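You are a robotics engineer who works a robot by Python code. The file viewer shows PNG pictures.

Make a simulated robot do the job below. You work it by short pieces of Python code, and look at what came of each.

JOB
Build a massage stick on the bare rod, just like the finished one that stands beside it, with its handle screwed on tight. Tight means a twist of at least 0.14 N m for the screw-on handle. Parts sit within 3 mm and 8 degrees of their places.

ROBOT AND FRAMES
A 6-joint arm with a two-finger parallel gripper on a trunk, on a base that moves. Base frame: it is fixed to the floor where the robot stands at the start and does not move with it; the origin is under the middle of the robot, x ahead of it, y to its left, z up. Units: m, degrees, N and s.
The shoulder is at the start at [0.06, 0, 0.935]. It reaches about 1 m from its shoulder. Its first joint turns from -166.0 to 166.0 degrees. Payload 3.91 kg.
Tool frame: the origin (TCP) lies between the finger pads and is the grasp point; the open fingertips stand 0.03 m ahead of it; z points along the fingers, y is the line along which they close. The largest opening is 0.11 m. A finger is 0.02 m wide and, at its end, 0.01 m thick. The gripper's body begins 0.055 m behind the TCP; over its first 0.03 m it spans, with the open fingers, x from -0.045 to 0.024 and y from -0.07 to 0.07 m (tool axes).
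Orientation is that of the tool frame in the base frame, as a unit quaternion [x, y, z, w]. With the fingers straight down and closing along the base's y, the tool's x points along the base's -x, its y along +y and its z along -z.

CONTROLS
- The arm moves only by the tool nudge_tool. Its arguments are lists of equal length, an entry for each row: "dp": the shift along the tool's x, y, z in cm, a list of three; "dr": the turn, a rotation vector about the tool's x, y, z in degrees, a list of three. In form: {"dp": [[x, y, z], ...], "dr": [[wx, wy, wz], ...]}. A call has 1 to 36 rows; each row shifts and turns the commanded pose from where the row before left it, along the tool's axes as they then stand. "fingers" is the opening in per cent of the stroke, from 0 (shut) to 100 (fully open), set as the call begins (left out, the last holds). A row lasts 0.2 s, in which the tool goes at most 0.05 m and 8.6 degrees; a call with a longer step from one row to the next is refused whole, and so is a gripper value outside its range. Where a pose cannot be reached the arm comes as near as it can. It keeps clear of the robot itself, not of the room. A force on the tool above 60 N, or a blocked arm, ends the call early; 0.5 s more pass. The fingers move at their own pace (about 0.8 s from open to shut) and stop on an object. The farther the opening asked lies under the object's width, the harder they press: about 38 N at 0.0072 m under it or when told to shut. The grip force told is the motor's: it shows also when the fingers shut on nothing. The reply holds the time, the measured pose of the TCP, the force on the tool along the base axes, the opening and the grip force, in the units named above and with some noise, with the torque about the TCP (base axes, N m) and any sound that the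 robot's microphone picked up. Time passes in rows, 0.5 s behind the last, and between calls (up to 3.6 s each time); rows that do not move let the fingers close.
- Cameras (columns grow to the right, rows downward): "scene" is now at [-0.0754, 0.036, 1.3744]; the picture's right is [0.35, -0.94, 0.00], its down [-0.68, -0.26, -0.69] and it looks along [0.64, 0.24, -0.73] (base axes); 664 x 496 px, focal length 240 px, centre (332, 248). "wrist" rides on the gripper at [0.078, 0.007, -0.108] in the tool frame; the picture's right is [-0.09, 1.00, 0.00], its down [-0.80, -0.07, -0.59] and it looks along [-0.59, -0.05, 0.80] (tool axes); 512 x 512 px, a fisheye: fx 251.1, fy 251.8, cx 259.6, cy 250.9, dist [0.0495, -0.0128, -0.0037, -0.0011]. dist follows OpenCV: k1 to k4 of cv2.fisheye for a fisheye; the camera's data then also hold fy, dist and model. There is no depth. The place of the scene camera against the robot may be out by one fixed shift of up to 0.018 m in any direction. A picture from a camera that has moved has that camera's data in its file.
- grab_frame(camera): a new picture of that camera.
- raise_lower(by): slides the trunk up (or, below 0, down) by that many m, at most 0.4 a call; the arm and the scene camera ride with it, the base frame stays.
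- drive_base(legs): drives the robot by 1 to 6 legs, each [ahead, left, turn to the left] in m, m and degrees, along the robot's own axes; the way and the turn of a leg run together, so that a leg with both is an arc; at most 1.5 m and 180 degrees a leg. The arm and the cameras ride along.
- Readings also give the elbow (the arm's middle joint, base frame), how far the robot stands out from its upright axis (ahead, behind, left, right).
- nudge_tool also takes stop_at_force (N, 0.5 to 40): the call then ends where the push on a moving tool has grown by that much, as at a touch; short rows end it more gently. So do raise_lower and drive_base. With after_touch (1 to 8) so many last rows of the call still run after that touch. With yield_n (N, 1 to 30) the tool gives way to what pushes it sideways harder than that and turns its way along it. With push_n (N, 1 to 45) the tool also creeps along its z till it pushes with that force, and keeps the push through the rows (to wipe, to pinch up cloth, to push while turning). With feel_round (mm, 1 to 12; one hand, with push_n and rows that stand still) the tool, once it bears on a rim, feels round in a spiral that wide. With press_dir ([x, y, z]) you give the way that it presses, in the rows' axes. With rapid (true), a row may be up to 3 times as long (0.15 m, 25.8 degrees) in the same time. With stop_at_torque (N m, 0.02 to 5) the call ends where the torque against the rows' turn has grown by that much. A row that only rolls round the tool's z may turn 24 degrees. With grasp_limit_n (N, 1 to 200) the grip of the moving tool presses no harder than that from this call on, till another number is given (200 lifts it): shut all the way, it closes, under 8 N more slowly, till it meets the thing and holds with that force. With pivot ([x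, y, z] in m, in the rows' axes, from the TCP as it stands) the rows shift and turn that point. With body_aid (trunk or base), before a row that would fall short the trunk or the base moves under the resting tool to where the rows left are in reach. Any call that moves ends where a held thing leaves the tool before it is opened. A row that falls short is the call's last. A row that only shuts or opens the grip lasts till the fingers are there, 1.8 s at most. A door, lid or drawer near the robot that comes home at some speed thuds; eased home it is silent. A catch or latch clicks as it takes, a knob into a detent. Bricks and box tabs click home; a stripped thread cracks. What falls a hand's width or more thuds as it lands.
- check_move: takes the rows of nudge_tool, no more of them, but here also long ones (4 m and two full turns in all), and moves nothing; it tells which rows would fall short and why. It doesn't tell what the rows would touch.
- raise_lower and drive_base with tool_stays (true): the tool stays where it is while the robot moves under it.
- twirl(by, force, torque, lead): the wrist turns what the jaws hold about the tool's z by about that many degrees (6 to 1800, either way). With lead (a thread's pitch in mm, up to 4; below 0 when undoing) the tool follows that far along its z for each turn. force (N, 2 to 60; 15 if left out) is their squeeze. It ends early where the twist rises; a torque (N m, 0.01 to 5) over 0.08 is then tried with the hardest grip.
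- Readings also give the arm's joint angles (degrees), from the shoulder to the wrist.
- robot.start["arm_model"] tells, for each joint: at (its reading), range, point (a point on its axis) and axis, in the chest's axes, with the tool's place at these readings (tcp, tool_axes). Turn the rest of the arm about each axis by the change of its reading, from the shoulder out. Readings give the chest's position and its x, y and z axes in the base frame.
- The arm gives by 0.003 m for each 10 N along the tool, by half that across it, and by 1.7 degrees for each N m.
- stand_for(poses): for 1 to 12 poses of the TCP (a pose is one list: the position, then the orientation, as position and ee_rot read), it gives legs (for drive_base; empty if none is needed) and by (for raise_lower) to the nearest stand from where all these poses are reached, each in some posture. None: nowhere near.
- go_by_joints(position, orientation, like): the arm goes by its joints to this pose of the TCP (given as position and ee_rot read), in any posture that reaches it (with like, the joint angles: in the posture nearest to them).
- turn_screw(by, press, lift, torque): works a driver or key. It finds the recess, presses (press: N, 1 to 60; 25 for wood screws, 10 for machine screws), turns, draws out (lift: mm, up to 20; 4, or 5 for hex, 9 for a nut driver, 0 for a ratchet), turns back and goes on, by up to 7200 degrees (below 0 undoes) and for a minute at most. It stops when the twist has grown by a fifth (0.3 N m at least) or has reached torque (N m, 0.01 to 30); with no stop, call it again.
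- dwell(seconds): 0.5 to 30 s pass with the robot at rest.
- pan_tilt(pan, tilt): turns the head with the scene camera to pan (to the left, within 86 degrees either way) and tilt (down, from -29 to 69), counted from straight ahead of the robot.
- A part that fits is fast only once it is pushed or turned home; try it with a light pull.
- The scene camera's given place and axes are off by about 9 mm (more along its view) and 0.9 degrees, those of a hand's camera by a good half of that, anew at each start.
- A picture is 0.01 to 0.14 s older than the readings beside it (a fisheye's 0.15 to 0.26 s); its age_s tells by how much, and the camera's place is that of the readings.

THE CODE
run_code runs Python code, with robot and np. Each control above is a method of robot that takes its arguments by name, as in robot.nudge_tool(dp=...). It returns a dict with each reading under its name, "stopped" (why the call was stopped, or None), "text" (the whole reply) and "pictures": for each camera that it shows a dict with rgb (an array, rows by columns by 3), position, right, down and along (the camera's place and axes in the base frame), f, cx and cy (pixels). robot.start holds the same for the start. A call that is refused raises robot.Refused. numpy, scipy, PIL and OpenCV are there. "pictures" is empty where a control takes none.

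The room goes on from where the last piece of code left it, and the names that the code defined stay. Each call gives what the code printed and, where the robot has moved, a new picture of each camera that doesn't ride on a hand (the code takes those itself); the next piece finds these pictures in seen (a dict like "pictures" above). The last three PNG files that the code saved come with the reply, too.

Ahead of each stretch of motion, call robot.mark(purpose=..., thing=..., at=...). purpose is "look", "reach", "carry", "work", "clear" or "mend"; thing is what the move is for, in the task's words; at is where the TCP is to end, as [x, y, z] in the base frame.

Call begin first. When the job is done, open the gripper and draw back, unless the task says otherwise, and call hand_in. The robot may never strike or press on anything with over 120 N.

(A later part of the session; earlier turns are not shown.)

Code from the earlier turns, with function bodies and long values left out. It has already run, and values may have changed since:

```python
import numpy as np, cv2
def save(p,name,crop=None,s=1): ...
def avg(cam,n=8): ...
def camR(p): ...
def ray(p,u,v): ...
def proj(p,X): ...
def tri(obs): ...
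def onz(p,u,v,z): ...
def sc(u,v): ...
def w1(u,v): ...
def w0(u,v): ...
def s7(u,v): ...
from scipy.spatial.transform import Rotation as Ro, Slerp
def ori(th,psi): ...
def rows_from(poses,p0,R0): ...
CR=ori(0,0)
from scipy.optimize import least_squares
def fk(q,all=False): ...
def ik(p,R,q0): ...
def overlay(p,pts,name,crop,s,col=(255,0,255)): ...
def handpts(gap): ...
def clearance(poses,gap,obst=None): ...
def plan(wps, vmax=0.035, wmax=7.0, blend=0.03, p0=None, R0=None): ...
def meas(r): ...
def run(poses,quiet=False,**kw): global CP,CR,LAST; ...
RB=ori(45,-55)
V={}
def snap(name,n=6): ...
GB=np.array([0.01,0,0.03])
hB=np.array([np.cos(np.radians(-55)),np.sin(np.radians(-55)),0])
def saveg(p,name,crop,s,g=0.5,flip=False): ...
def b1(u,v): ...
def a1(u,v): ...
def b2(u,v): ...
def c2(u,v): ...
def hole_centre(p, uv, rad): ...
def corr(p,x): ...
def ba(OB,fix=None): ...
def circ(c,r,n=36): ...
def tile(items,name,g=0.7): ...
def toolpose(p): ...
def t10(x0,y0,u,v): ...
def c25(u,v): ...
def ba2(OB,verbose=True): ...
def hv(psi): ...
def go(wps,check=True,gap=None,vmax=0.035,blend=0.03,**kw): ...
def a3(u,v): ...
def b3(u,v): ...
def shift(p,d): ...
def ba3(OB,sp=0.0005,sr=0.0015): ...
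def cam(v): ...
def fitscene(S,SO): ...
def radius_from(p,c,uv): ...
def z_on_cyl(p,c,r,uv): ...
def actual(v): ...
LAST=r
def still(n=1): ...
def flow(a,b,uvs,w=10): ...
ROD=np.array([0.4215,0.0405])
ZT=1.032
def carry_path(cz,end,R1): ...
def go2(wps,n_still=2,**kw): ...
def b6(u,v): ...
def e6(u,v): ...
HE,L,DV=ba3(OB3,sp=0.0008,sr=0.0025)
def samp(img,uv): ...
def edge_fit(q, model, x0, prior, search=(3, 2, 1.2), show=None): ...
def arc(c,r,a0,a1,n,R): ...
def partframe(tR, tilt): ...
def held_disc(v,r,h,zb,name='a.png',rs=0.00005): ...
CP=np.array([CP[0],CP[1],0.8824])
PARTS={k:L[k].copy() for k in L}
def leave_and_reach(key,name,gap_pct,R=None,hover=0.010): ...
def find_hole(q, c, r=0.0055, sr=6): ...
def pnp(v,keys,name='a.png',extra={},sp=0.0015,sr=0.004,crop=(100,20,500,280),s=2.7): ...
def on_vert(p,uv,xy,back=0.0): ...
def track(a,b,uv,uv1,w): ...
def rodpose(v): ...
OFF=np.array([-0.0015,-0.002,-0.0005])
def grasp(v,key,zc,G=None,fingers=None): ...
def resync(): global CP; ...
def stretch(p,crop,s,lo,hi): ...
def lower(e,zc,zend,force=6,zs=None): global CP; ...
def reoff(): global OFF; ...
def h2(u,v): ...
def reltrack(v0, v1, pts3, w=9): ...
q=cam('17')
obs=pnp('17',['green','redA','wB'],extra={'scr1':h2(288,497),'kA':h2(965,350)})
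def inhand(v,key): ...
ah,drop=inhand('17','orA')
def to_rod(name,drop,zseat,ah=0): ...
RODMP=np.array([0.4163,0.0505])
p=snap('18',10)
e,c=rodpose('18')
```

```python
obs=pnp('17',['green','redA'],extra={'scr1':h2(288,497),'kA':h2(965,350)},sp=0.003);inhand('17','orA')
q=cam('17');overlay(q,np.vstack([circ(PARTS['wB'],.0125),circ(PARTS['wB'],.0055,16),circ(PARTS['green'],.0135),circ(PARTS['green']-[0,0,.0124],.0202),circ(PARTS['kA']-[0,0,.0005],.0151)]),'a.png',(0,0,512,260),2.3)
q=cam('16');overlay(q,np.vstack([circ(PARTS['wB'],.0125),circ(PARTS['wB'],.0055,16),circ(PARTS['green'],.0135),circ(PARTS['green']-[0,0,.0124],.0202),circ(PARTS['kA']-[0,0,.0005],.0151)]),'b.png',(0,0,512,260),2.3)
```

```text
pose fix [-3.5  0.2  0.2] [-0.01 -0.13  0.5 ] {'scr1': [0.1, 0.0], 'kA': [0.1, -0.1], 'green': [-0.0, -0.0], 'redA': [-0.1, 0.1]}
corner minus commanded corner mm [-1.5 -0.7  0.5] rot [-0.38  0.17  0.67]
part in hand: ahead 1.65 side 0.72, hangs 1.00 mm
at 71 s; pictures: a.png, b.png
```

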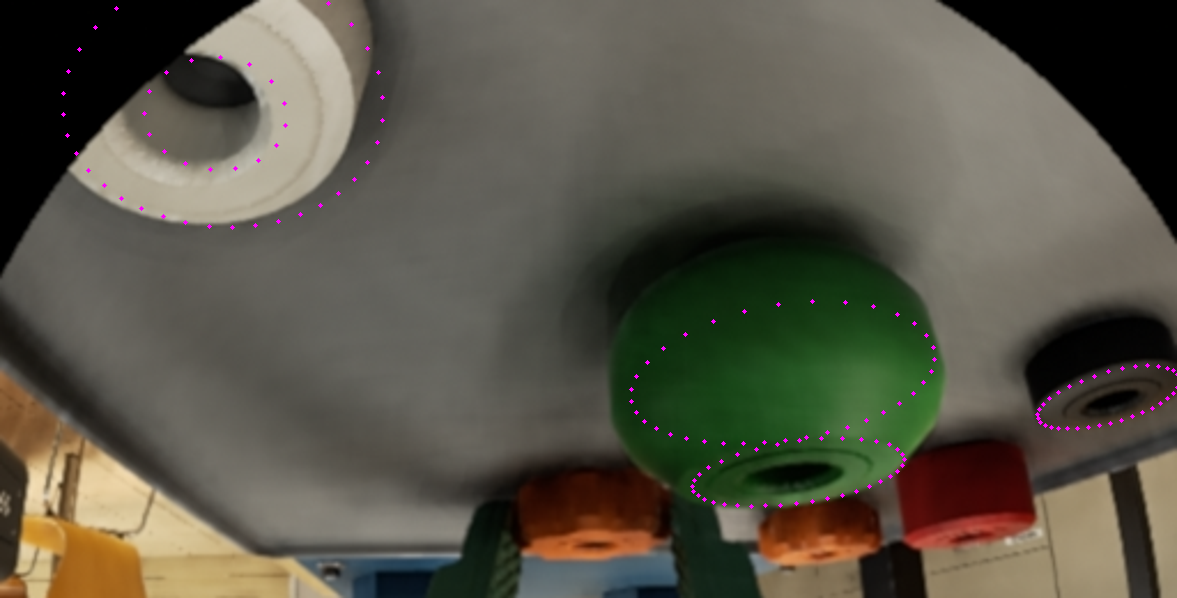

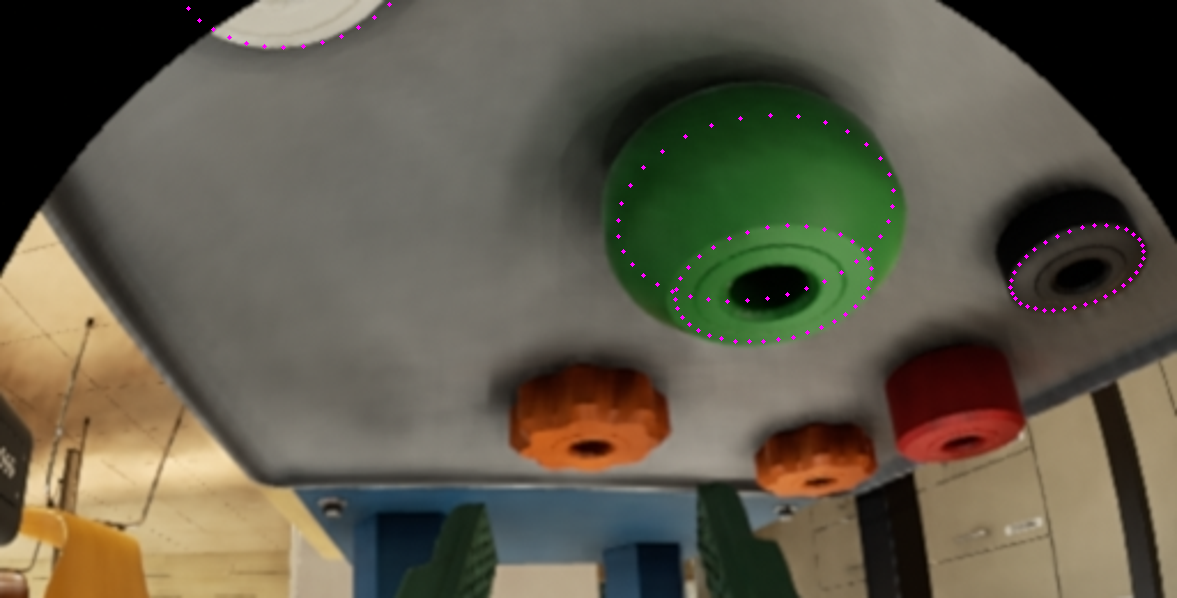

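```python
def aim(e,ah): return e-ah*hB
ZS=[0.002,0.004,0.007,0.010,0.013,0.016,0.020,0.025,0.030]
r=lower(aim(e,0.0013),c[2],0.896,force=6,zs=ZS)
p=snap('19');saveg(p,'b.png',(180,60,420,320),4,0.7)
```

```text
t 78.5 went 0.1458 of 0.1447 corner now 0.8949 pos [0.417, 0.0527, 0.9238] F [0.2, 0.2, 1.5] [0.02, 0.0, 0.0] gap 0.0411 |  of 20 rows
at 79 s; pictures: scene, b.png
```

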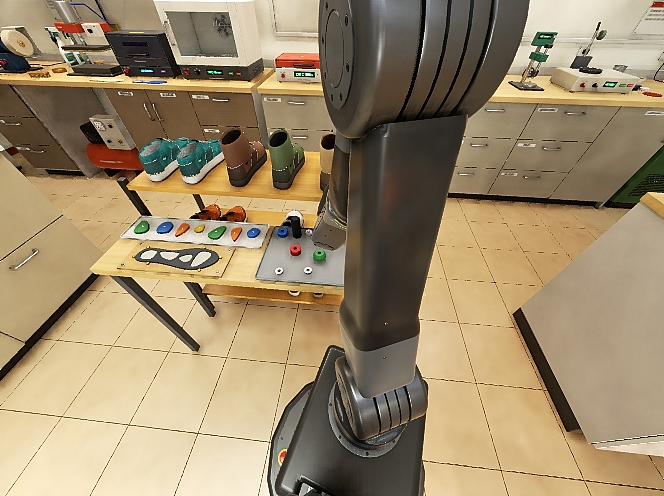

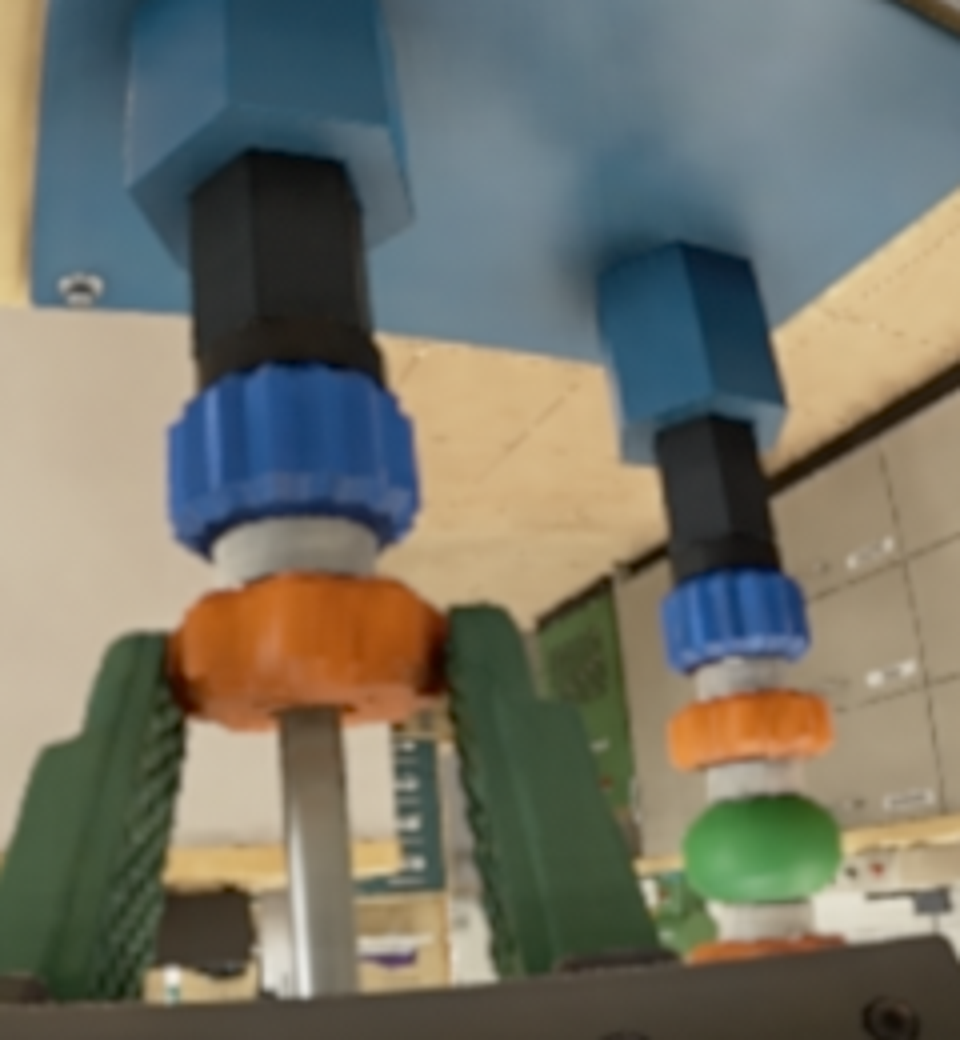

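```python
reoff()
r=leave_and_reach('wB','second white spacer',47)
p=snap('20');save(p,'b.png',None,2)
obs=pnp('20',['wB','wC','green','redB'])
q=cam('20');overlay(q,np.vstack([circ(PARTS[k],.0055,12) for k in list(obs)+['kA','orB','redA']]+[circ(PARTS[k],.0125) for k in('wB','wC')]+[[PARTS['scr1'],PARTS['scr2']]]),'a.png',(150,20,512,260),3.2)
```

```text
OFF [ 1.  -0.4  1.2]
12 {'rod': 0.02, 'green': 0.016, 'redB': 0.034}
t 81.9 pos [0.3404 0.2846 0.8174] err mm [-0.3  0.5  0.4] rot err [-0.52  0.28  0.48] F [0.2, -1.2, 0.5] M [-0.01, 0.02, 0.03] gap 0.0519 0.1 stopped None
pose fix [-0.7 -0.5  2.8] [-0.12 -0.22  0.02] {'wB': [0.0, 0.7], 'wC': [-0.0, -0.3], 'green': [1.4, -0.5], 'redB': [-1.6, 1.2]}
corner minus commanded corner mm [-2.1 -0.5  4.1] rot [-0.64 -0.02  0.24]
at 82 s; pictures: scene, b.png, a.png
```

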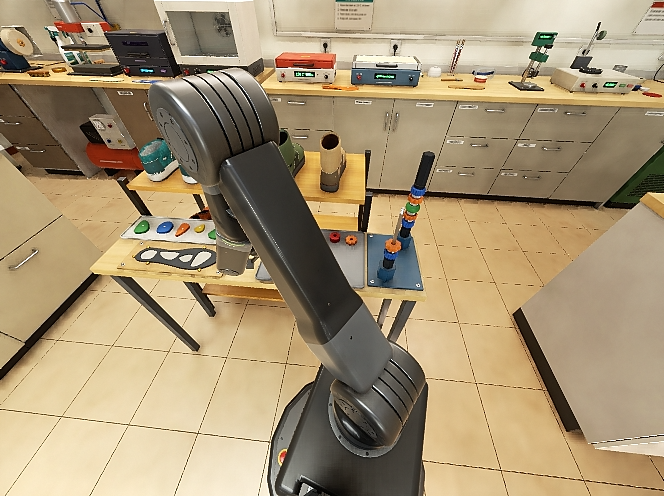

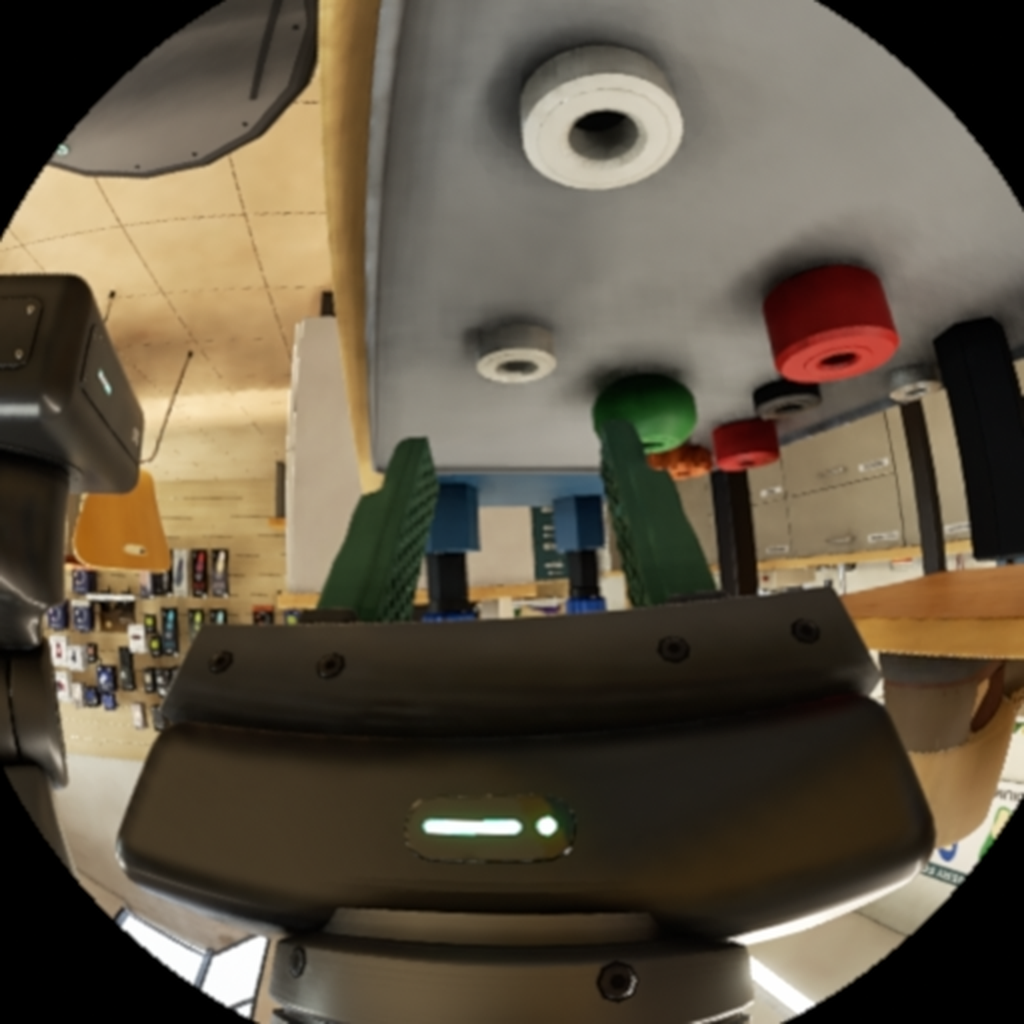

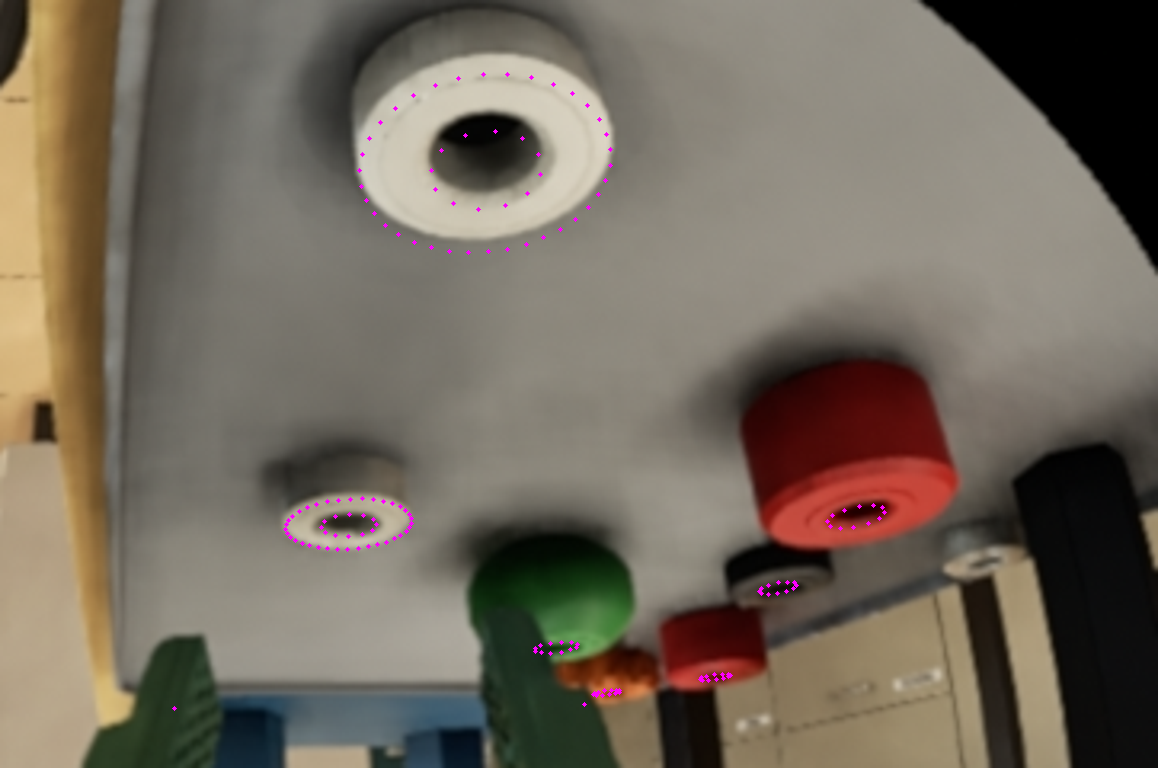

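```python
def o32(u,v): return np.array([150+u/3.2-.5,20+v/3.2-.5])
ex={'wC':o32(484,153),'wB':o32(346,522),'redB':o32(863,513),'kA':o32(781,589),'wD':o32(988,560),'redA':o32(718,678)}
obs=pnp('20',[],extra=ex,sp=0.003)
ex2=dict(ex);del ex2['wC']
obs=pnp('20',[],extra=ex2,sp=0.003);print('wC seen at',onz(cam('20'),*ex['wC'],0.7731),PARTS['wC'])
print(V['20']['mp'],toolpose(V['20'])[0],CP)
```

```text
pose fix [ 1.5 -2.7  2.7] [-0.03 -0.05 -0.02] {'wC': [-0.0, -0.1], 'wB': [0.1, 0.1], 'redB': [-0.1, 0.1], 'kA': [0.2, -0.5], 'wD': [-0.1, 0.1], 'redA': [-0.0, 0.1]}
corner minus commanded corner mm [-0.2 -2.6  3.7] rot [-0.54  0.15  0.19]
pose fix [ 1.7 -2.8  2.7] [-0.01 -0.04 -0.01] {'wB': [0.0, 0.0], 'redB': [-0.0, 0.0], 'kA': [0.2, -0.4], 'wD': [-0.0, 0.1], 'redA': [-0.1, 0.1]}
corner minus commanded corner mm [-0.1 -2.7  3.7] rot [-0.52  0.16  0.21]
wC seen at [0.31501856 0.35637143 0.7731    ] [0.31488011 0.35651993 0.77314869]
[0.3404 0.2846 0.8174] [0.33901691 0.28444174 0.81794077] [0.34072573 0.28409125 0.8170379 ]
at 82 s; pictures: none, as the robot has not moved
```

```python
r=robot.dwell(seconds=0.5);LAST=r;print(r['position'])
p=snap('20b')
DV['20b']=DV['20'];ex_b={}
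for k in ex:
    u,cc=track(V['20'],V['20b'],ex[k],ex[k],12 if k!='wC' else 30);ex_b[k]=u;print(k,np.round(u-ex[k],2),round(cc,2),end='; ')
print();obs=pnp('20b',[],extra=ex_b,sp=0.003)
```

```text
[0.3407, 0.2845, 0.8177]
wC [1.46 7.  ] 0.92; wB [0.26 5.19] 0.98; redB [-0.04  5.56] 0.98; kA [-0.81  4.21] 0.96; wD [0.05 3.65] 0.98; redA [-0.1   3.09] 0.98; 
pose fix [ 0.5 -2.9 -0.1] [0.13 0.03 0.21] {'wC': [-0.1, 0.2], 'wB': [-0.1, -0.2], 'redB': [0.3, -0.1], 'kA': [0.9, -0.9], 'wD': [-0.2, 0.2], 'redA': [-0.2, 0.2]}
corner minus commanded corner mm [-0.3 -2.1  0.6] rot [-0.34  0.26  0.34]
at 82 s; pictures: scene
```

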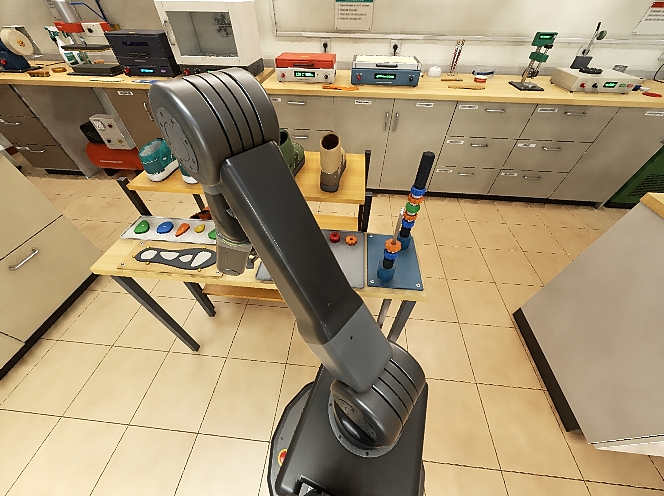

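```python
def autopose(v,v0,keys,sp=0.003):
    # landmarks found by patches from an earlier, solved view
    q0=cam(v0);DV.pop(v,None);ex={}
    for it in range(3):
        q=cam(v);ex={}
        for k in keys:
            u0=proj(q0,PARTS[k]);w=int(np.clip(251*0.013/np.linalg.norm(PARTS[k]-q0['position']),6,24))
            u,cc=track(V[v0],V[v],u0,proj(q,PARTS[k]),w)
            if cc>0.7: ex[k]=u
        ks=list(ex);X=np.array([PARTS[k] for k in ks]);U=np.array([ex[k] for k in ks])
        DV[v]=least_squares(lambda d:np.r_[(proj(corr(shift(V[v],d),HE),X)-U).ravel()/0.3,d[:3]/sp,d[3:]/0.004],np.zeros(6),x_scale=.001,loss='soft_l1').x
    return pnp(v,[],extra=ex,sp=sp)
obs=pnp('20',[],extra=ex,sp=0.003)
obs=autopose('20b','20',['wC','wB','redB','kA','wD','redA'])
r=grasp('20b','wB',0.7662,fingers=33)
p=snap('21');save(p,'b.png',None,2)
```

```text
pose fix [ 1.5 -2.7  2.7] [-0.03 -0.05 -0.02] {'wC': [-0.0, -0.1], 'wB': [0.1, 0.1], 'redB': [-0.1, 0.1], 'kA': [0.2, -0.5], 'wD': [-0.1, 0.1], 'redA': [-0.0, 0.1]}
corner minus commanded corner mm [-0.2 -2.6  3.7] rot [-0.54  0.15  0.19]
pose fix [ 0.1 -2.2 -0.2] [ 0.06 -0.01  0.1 ] {'wC': [-0.0, -0.1], 'wB': [0.1, 0.0], 'redB': [-0.1, 0.2], 'kA': [1.0, -0.5], 'wD': [-0.2, 0.1], 'redA': [-0.0, 0.0]}
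corner minus commanded corner mm [-0.8 -1.6  0.7] rot [-0.42  0.22  0.23]
shift [  1.9   1.2 -23.2]
6 {'green': 0.013, 'redB': 0.027}
t 84.1 pos [0.3426 0.2846 0.7936] err mm [ 0.  -0.7 -0.2] rot err [-0.47 -0.04  0.33] F [0.0, -0.1, 0.5] M [0.0, 0.02, 0.01] gap 0.0359 0.1 stopped None
t 84.9 pos [0.3427 0.2856 0.7937] err mm [ 0.1  0.3 -0.1] rot err [-0.52  0.11  0.27] F [0.1, 1.2, 0.3] M [-0.01, -0.01, 0.01] gap 0.0234 38.1 stopped None
at 85 s; pictures: scene, b.png
```

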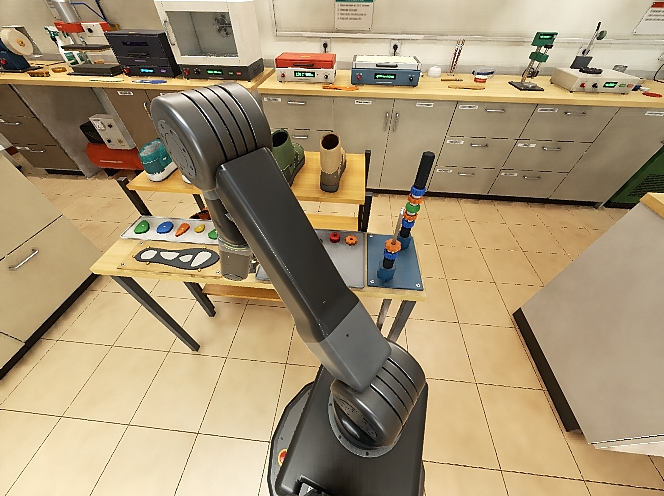

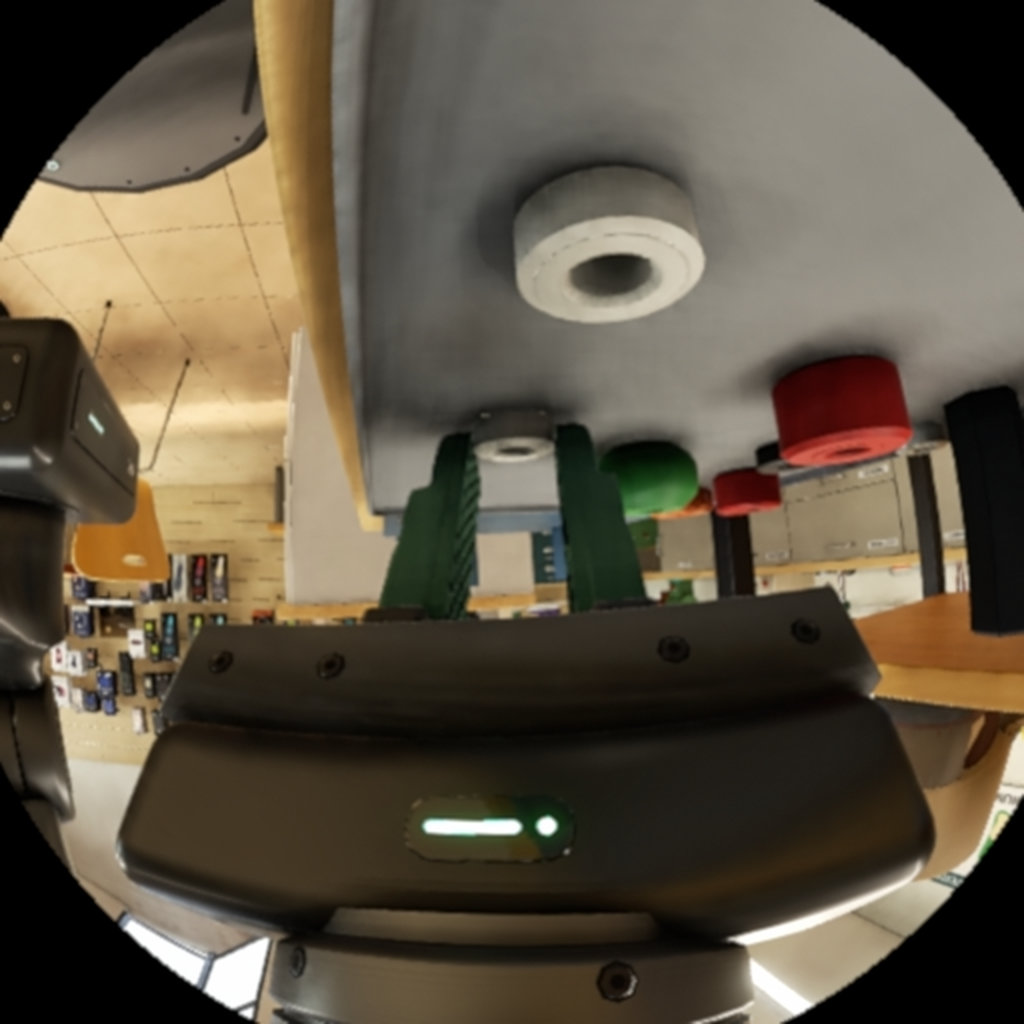

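```python
obs=pnp('21',['redB'],extra={'wC':h2(612,276),'wB':h2(515,450.5)},sp=0.002)
ah,drop=inhand('21','wB')
q=cam('21');overlay(q,np.vstack([circ(PARTS[k],.0055,12) for k in ['wB','wC','redB','wD','redA','green']]+[circ(PARTS[k],.0125) for k in('wB','wC','wD')]),'a.png',(220,70,512,270),4)
def to_rod(name,drop,zseat,ah=0):
    robot.mark(purpose='carry',thing=name,at=(np.r_[ROD,zseat+drop]-RB@GB).tolist())
    off=np.array(LAST['position'])-CP+np.array([0.0005,0.001,0.001])
    end=np.r_[RODMP+(RB@GB)[:2],ZT+0.010+drop]-off-ah*hB
    return go2(carry_path(0,end,RB),n_still=3)
r=to_rod('second white spacer',drop,0.909,np.clip(ah,-.002,.002))
p=snap('22',10);saveg(p,'b.png',(200,150,320,270),8,0.8)
e,c=rodpose('22')
```

```text
pose fix [ 0.3 -2.2 -0.1] [ 0.34 -0.01 -0.15] {'wC': [0.0, 0.0], 'wB': [-0.1, -0.2], 'redB': [0.0, 0.1]}
corner minus commanded corner mm [-1.  -1.7  0.2] rot [-0.23 -0.02  0.1 ]
part in hand: ahead 0.09 side 0.22, hangs 1.23 mm
18 {'rod': 0.012, 'green': 0.019}
t 88.6 pos [0.4163 0.0513 1.0707] err mm [0.7 2.  0.1] rot err [-0.52  0.11  0.27] F [-0.4, 0.4, 0.2] M [0.01, -0.01, -0.02] gap 0.0234 38.2 stopped None
19 features, median res 0.06 first [-0.  -0.1] | corner [0.4224 0.04   1.0435] rod is ahead -0.70 side -0.67 mm rot [-0.44  0.19  0.19]
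at 89 s; pictures: scene, a.png, b.png
```

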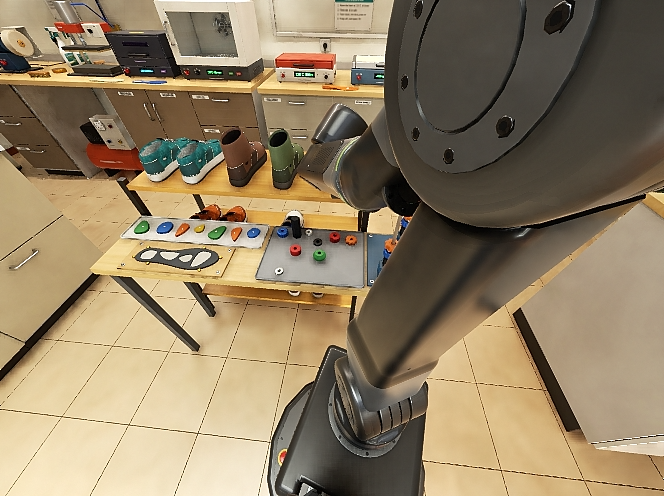

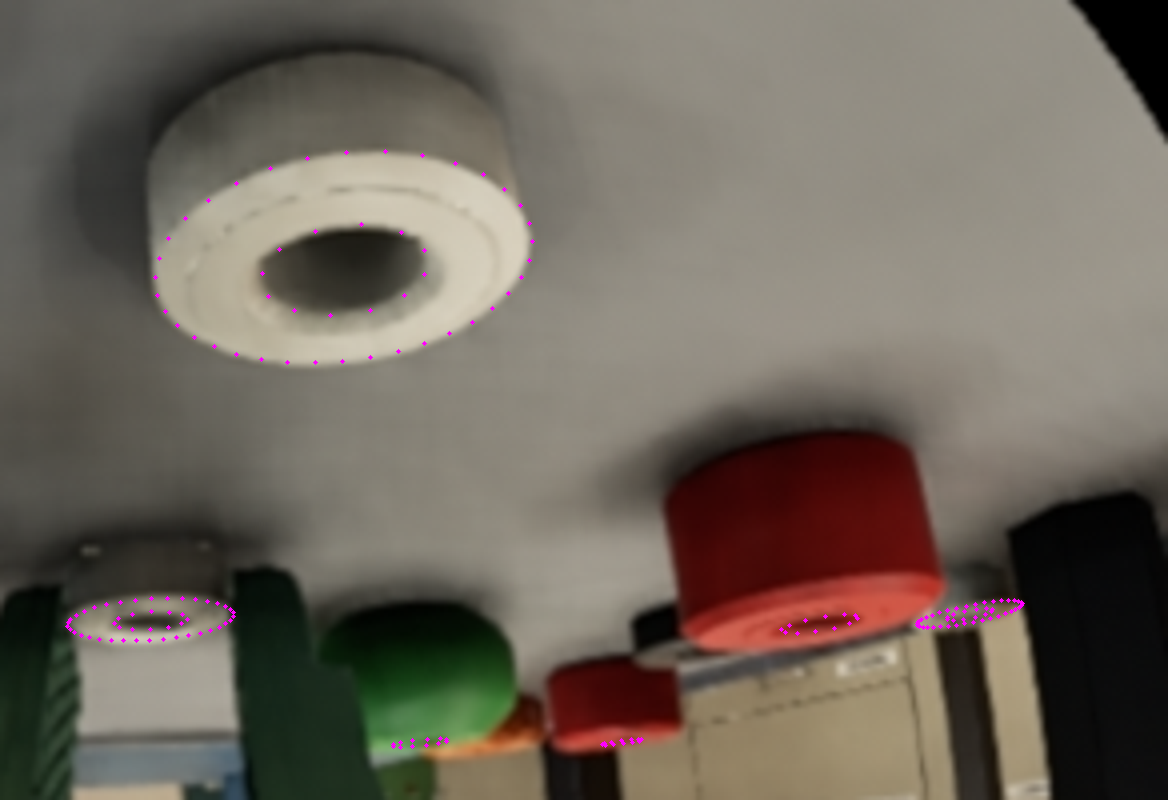

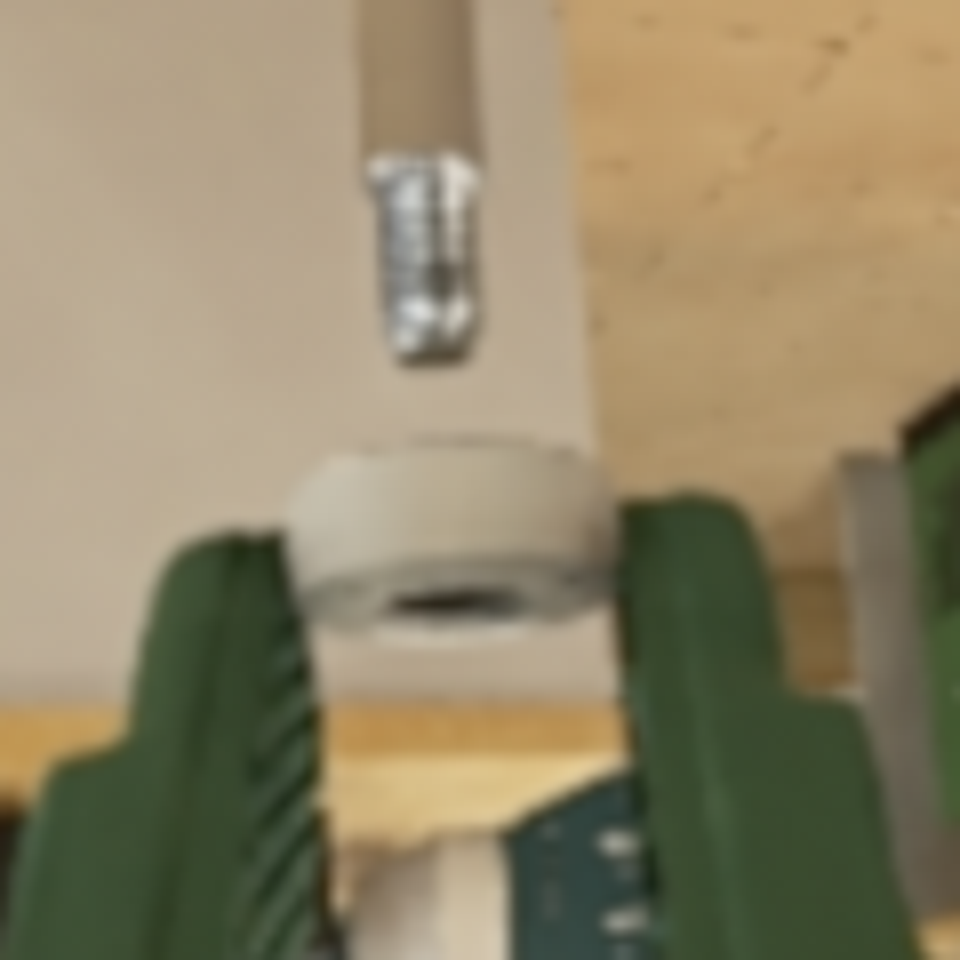

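```python
r=lower(aim(e,0.0005),c[2],0.910,force=5,zs=ZS)
p=snap('23');saveg(p,'b.png',(180,60,420,320),4,0.7)
```

```text
t 95.6 went 0.1296 of 0.1335 corner now 0.9139 pos [0.4174, 0.0515, 0.9411] F [-0.5, -0.1, 1.6] [-0.06, 0.01, -0.03] gap 0.0234 | stopped in row 18: the force on the tool of 19 rows
{'stopped in row 18': "the force on the tool changed by as much as was asked; the commanded pose now lies on the row's line, as far along as the tool got"}
at 96 s; pictures: scene, b.png
```

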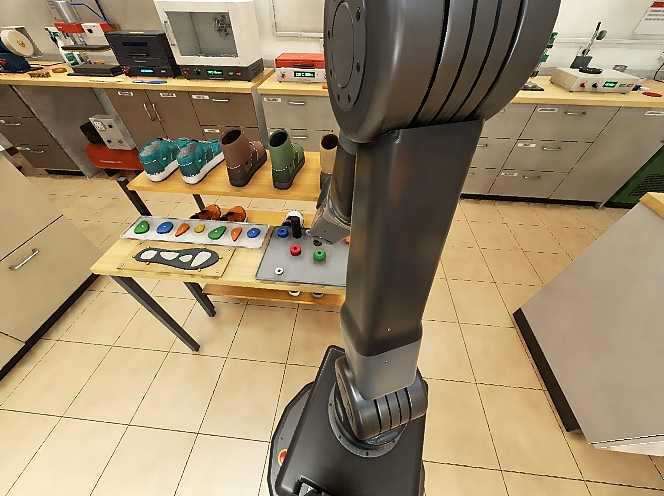

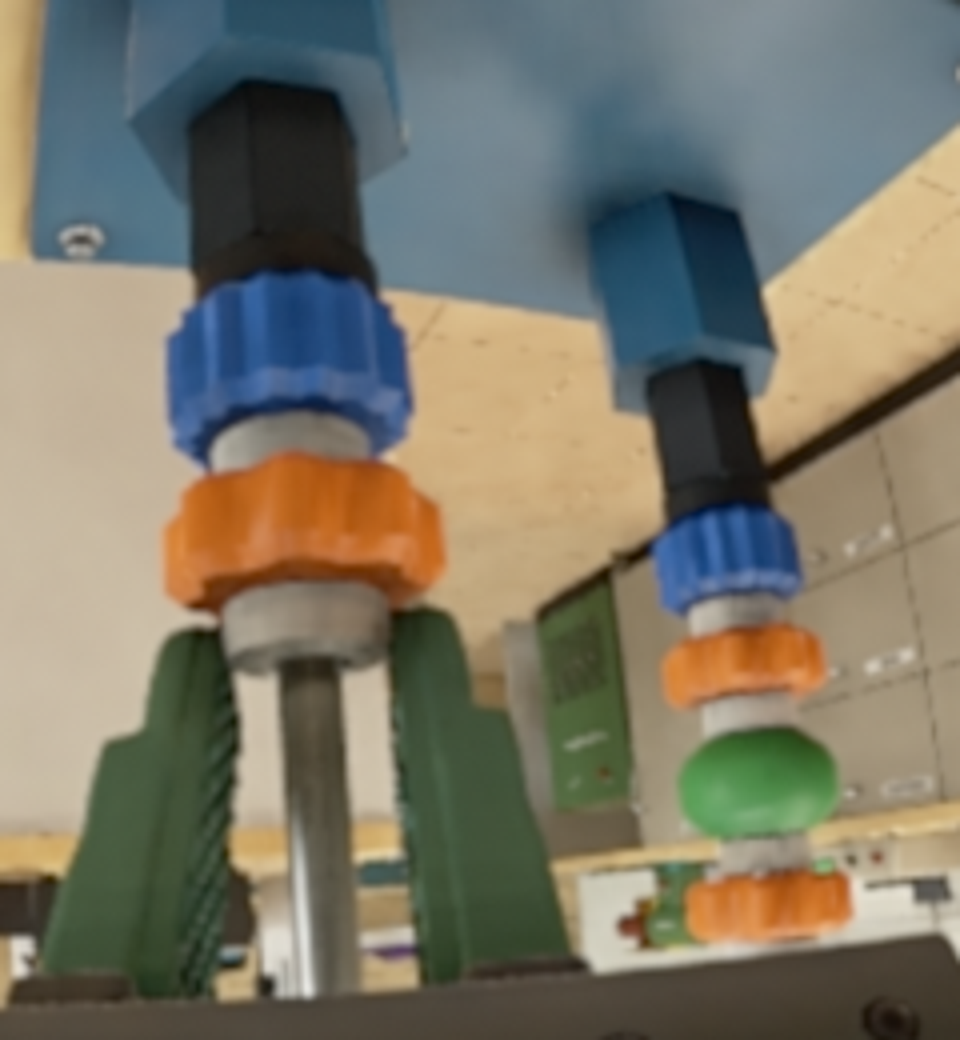

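```python
def leave_and_reach(key,name,gap_pct,R=None,hover=0.010):
    R=RB if R is None else R
    c=PARTS[key]
    robot.mark(purpose='clear',thing='massage stick',at=(CP-0.04*hB+[0,0,0.006]).tolist())
    run(still(1),fingers=gap_pct,quiet=True)
    robot.mark(purpose='reach',thing=name,at=(np.r_[c[:2],0.767]-R@GB).tolist())
    e=np.r_[c[:2],max(c[2]+hover,0.79)]-R@GB-OFF
    w=[(CP-0.045*hB+[0,0,0.004],CR),(e+[0,0,0.03]+0.012*hB,R),(e,R)]
    return go2(w,n_still=3,blend=0.015)
def reoff():
    global OFF
    OFF=np.array(LAST['position'])-CP+np.array([-0.002,-0.003,-0.002]);print('OFF',np.round(OFF*1000,1))
reoff()
r=leave_and_reach('green','green roller',50)
p=snap('24');save(p,'b.png',None,2)
obs=pnp('24',['green','redB','redA','wD'])
q=cam('24');overlay(q,np.vstack([circ(PARTS[k],.0055,12) for k in list(obs)+['kA','orB','wC']]+[circ(PARTS[k],.0125) for k in('wD','wC')]+[[PARTS['scr1'],PARTS['scr2']]]),'a.png',(100,0,512,260),2.8)
```

```text
OFF [ 1.  -1.4 -1.9]
14 {'rod': 0.02, 'handle': 0.037, 'green': 0.009}
t 99.2 pos [0.4077 0.2739 0.8275] err mm [-0.3  0.6 -2. ] rot err [-0.52  0.11  0.27] F [0.5, 1.0, -0.2] M [0.01, -0.02, -0.01] gap 0.0554 0.0 stopped None
pose fix [-0.1 -1.8  0.5] [0.25 0.14 0.44] {'green': [-0.2, -1.1], 'redB': [-0.0, 0.8], 'redA': [0.1, 0.2], 'wD': [0.2, -0.8]}
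corner minus commanded corner mm [-1.6 -0.2 -1.3] rot [-0.33  0.22  0.64]
at 99 s; pictures: scene, b.png, a.png
```

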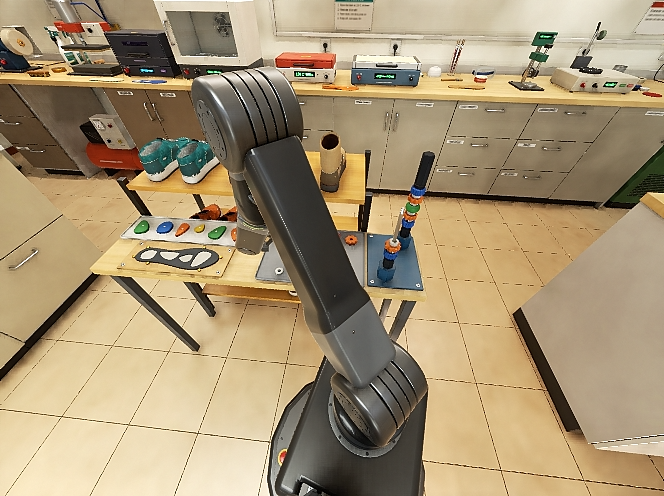

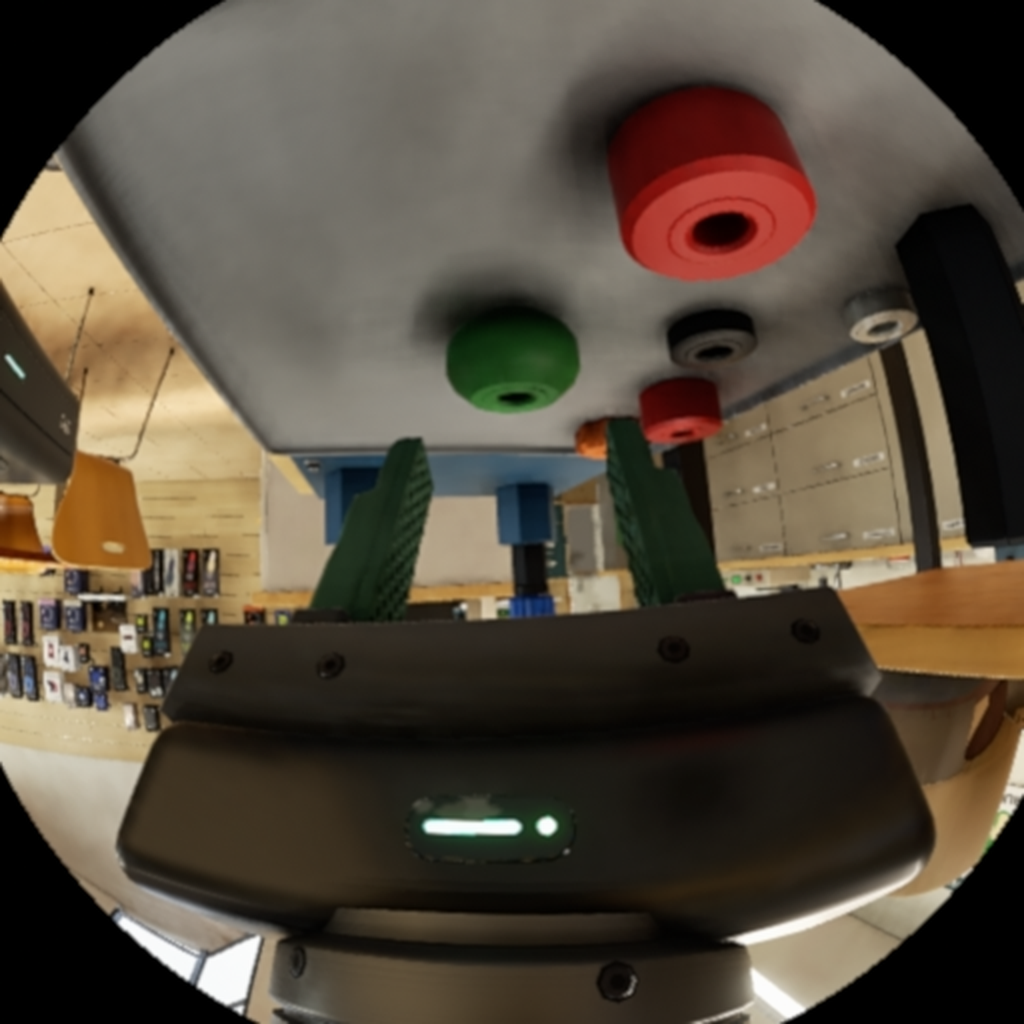

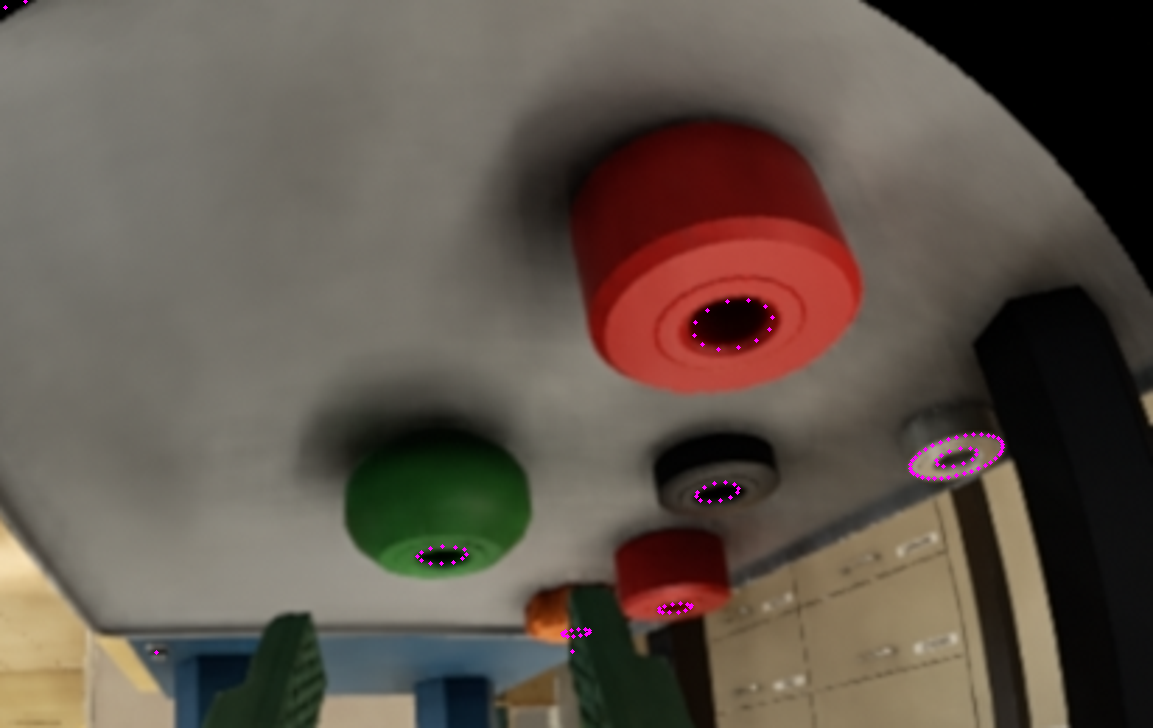

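```python
def rimpose(v,rims,name='a.png',crop=(100,0,512,280),s=2.8,search=(2.5,1.5,1.0),sp=0.002):
    # rims: (key, radius, dz, a0, a1); refines the view's pose on circular edges
    base=cam(v);I=np.eye(3);c0=base['position']
    def model(x):
        dR=Ro.from_rotvec(x[3:6]).as_matrix();out=[]
        for j,(k,r_,dz) in enumerate(rims):
            P=arc(PARTS[k]+[0,0,dz],r_+x[6+j],0,352,45,I);out.append((P-c0-x[:3])@dR+c0)
        return out
    x,sd,rms=edge_fit(base,model,np.zeros(6+len(rims)),[sp]*3+[.004]*3+[.0003]*len(rims),search=search,show=(name,crop,s))
    q=dict(base);dR=Ro.from_rotvec(x[3:6]).as_matrix();q['position']=c0+x[:3];q['right'],q['down'],q['along']=(dR@camR(base)).T
    DV[v]=least_squares(lambda d:np.r_[corr(shift(V[v],d),HE)['position']-q['position'],(camR(corr(shift(V[v],d),HE))-camR(q)).ravel()*.1]*1000,np.zeros(6),x_scale=.001).x
    tp,tR=actual(v);print('rim fix',np.round(x[:3]*1000,2),np.round(np.degrees(x[3:6]),2),'dr',np.round(x[6:]*1000,2),'sd',np.round(sd[:3]*1000,2),'rms',round(rms,2),'| corner-cmd',np.round((tp+tR@GB-V[v]['cp']-V[v]['cR']@GB)*1000,1))
rimpose('24',[('redB',0.0158,0),('kA',0.0151,0),('wD',0.0125,0),('green',0.0058,0),('redA',0.0058,0),('kA',0.006,0)])
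```

```text
rim fix [ 0.86  0.51 -0.86] [-0.2  -0.1  -0.26] dr [ 1.24  0.59  0.22 -0.67 -0.2  -0.2 ] sd [0.09 0.08 0.12] rms 0.3 | corner-cmd [-1.2 -0.2 -1.6]
at 99 s; pictures: a.png
```

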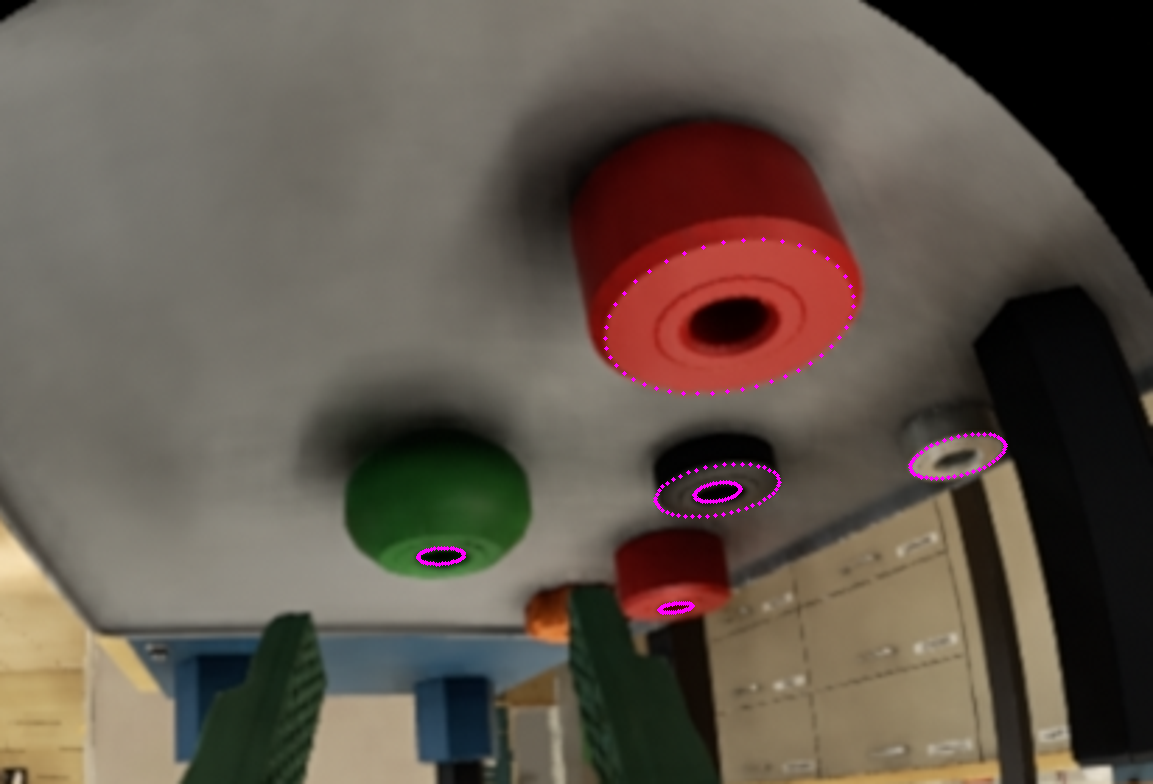

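```python
r=grasp('24','green',0.7675)
p=snap('25')
obs=pnp('25',['redB','wD'])
rimpose('25',[('redB',0.017,0),('wD',0.0127,0),('redB',0.006,0),('green',0.0055,0)],crop=(180,60,512,290),s=3.4)
ah,drop=inhand('25','green')
```

```text
shift [  2.2  -1.2 -32.2]
7 {'handle': 0.034, 'green': 0.005, 'redB': 0.027}
t 101.2 pos [0.4123 0.2724 0.7951] err mm [ 2.1  0.4 -2.3] rot err [-0.52  0.11  0.27] F [0.2, 0.4, 0.1] M [-0.01, 0.03, -0.04] gap 0.0554 0.0 stopped None
t 102.5 pos [0.4125 0.2723 0.7948] err mm [ 2.3  0.3 -2.6] rot err [-0.23  0.42  0.34] F [-0.3, -0.4, 1.0] M [-0.01, -0.03, 0.0] gap 0.0412 37.4 stopped None
pose fix [-0.7  0.2  0.4] [0.04 0.35 0.55] {'redB': [-0.0, 0.1], 'wD': [0.1, -0.2]}
corner minus commanded corner mm [-2.2  1.1 -2.1] rot [-0.2   0.78  0.68]
rim fix [-0.11  1.45  0.3 ] [ 0.64 -0.22 -0.74] dr [ 0.48  0.23  0.78 -1.05] sd [0.15 0.11 0.1 ] rms 0.3 | corner-cmd [-3.7  2.  -2.9]
part in hand: ahead 3.00 side 0.72, hangs 1.70 mm
at 102 s; pictures: scene, a.png
```

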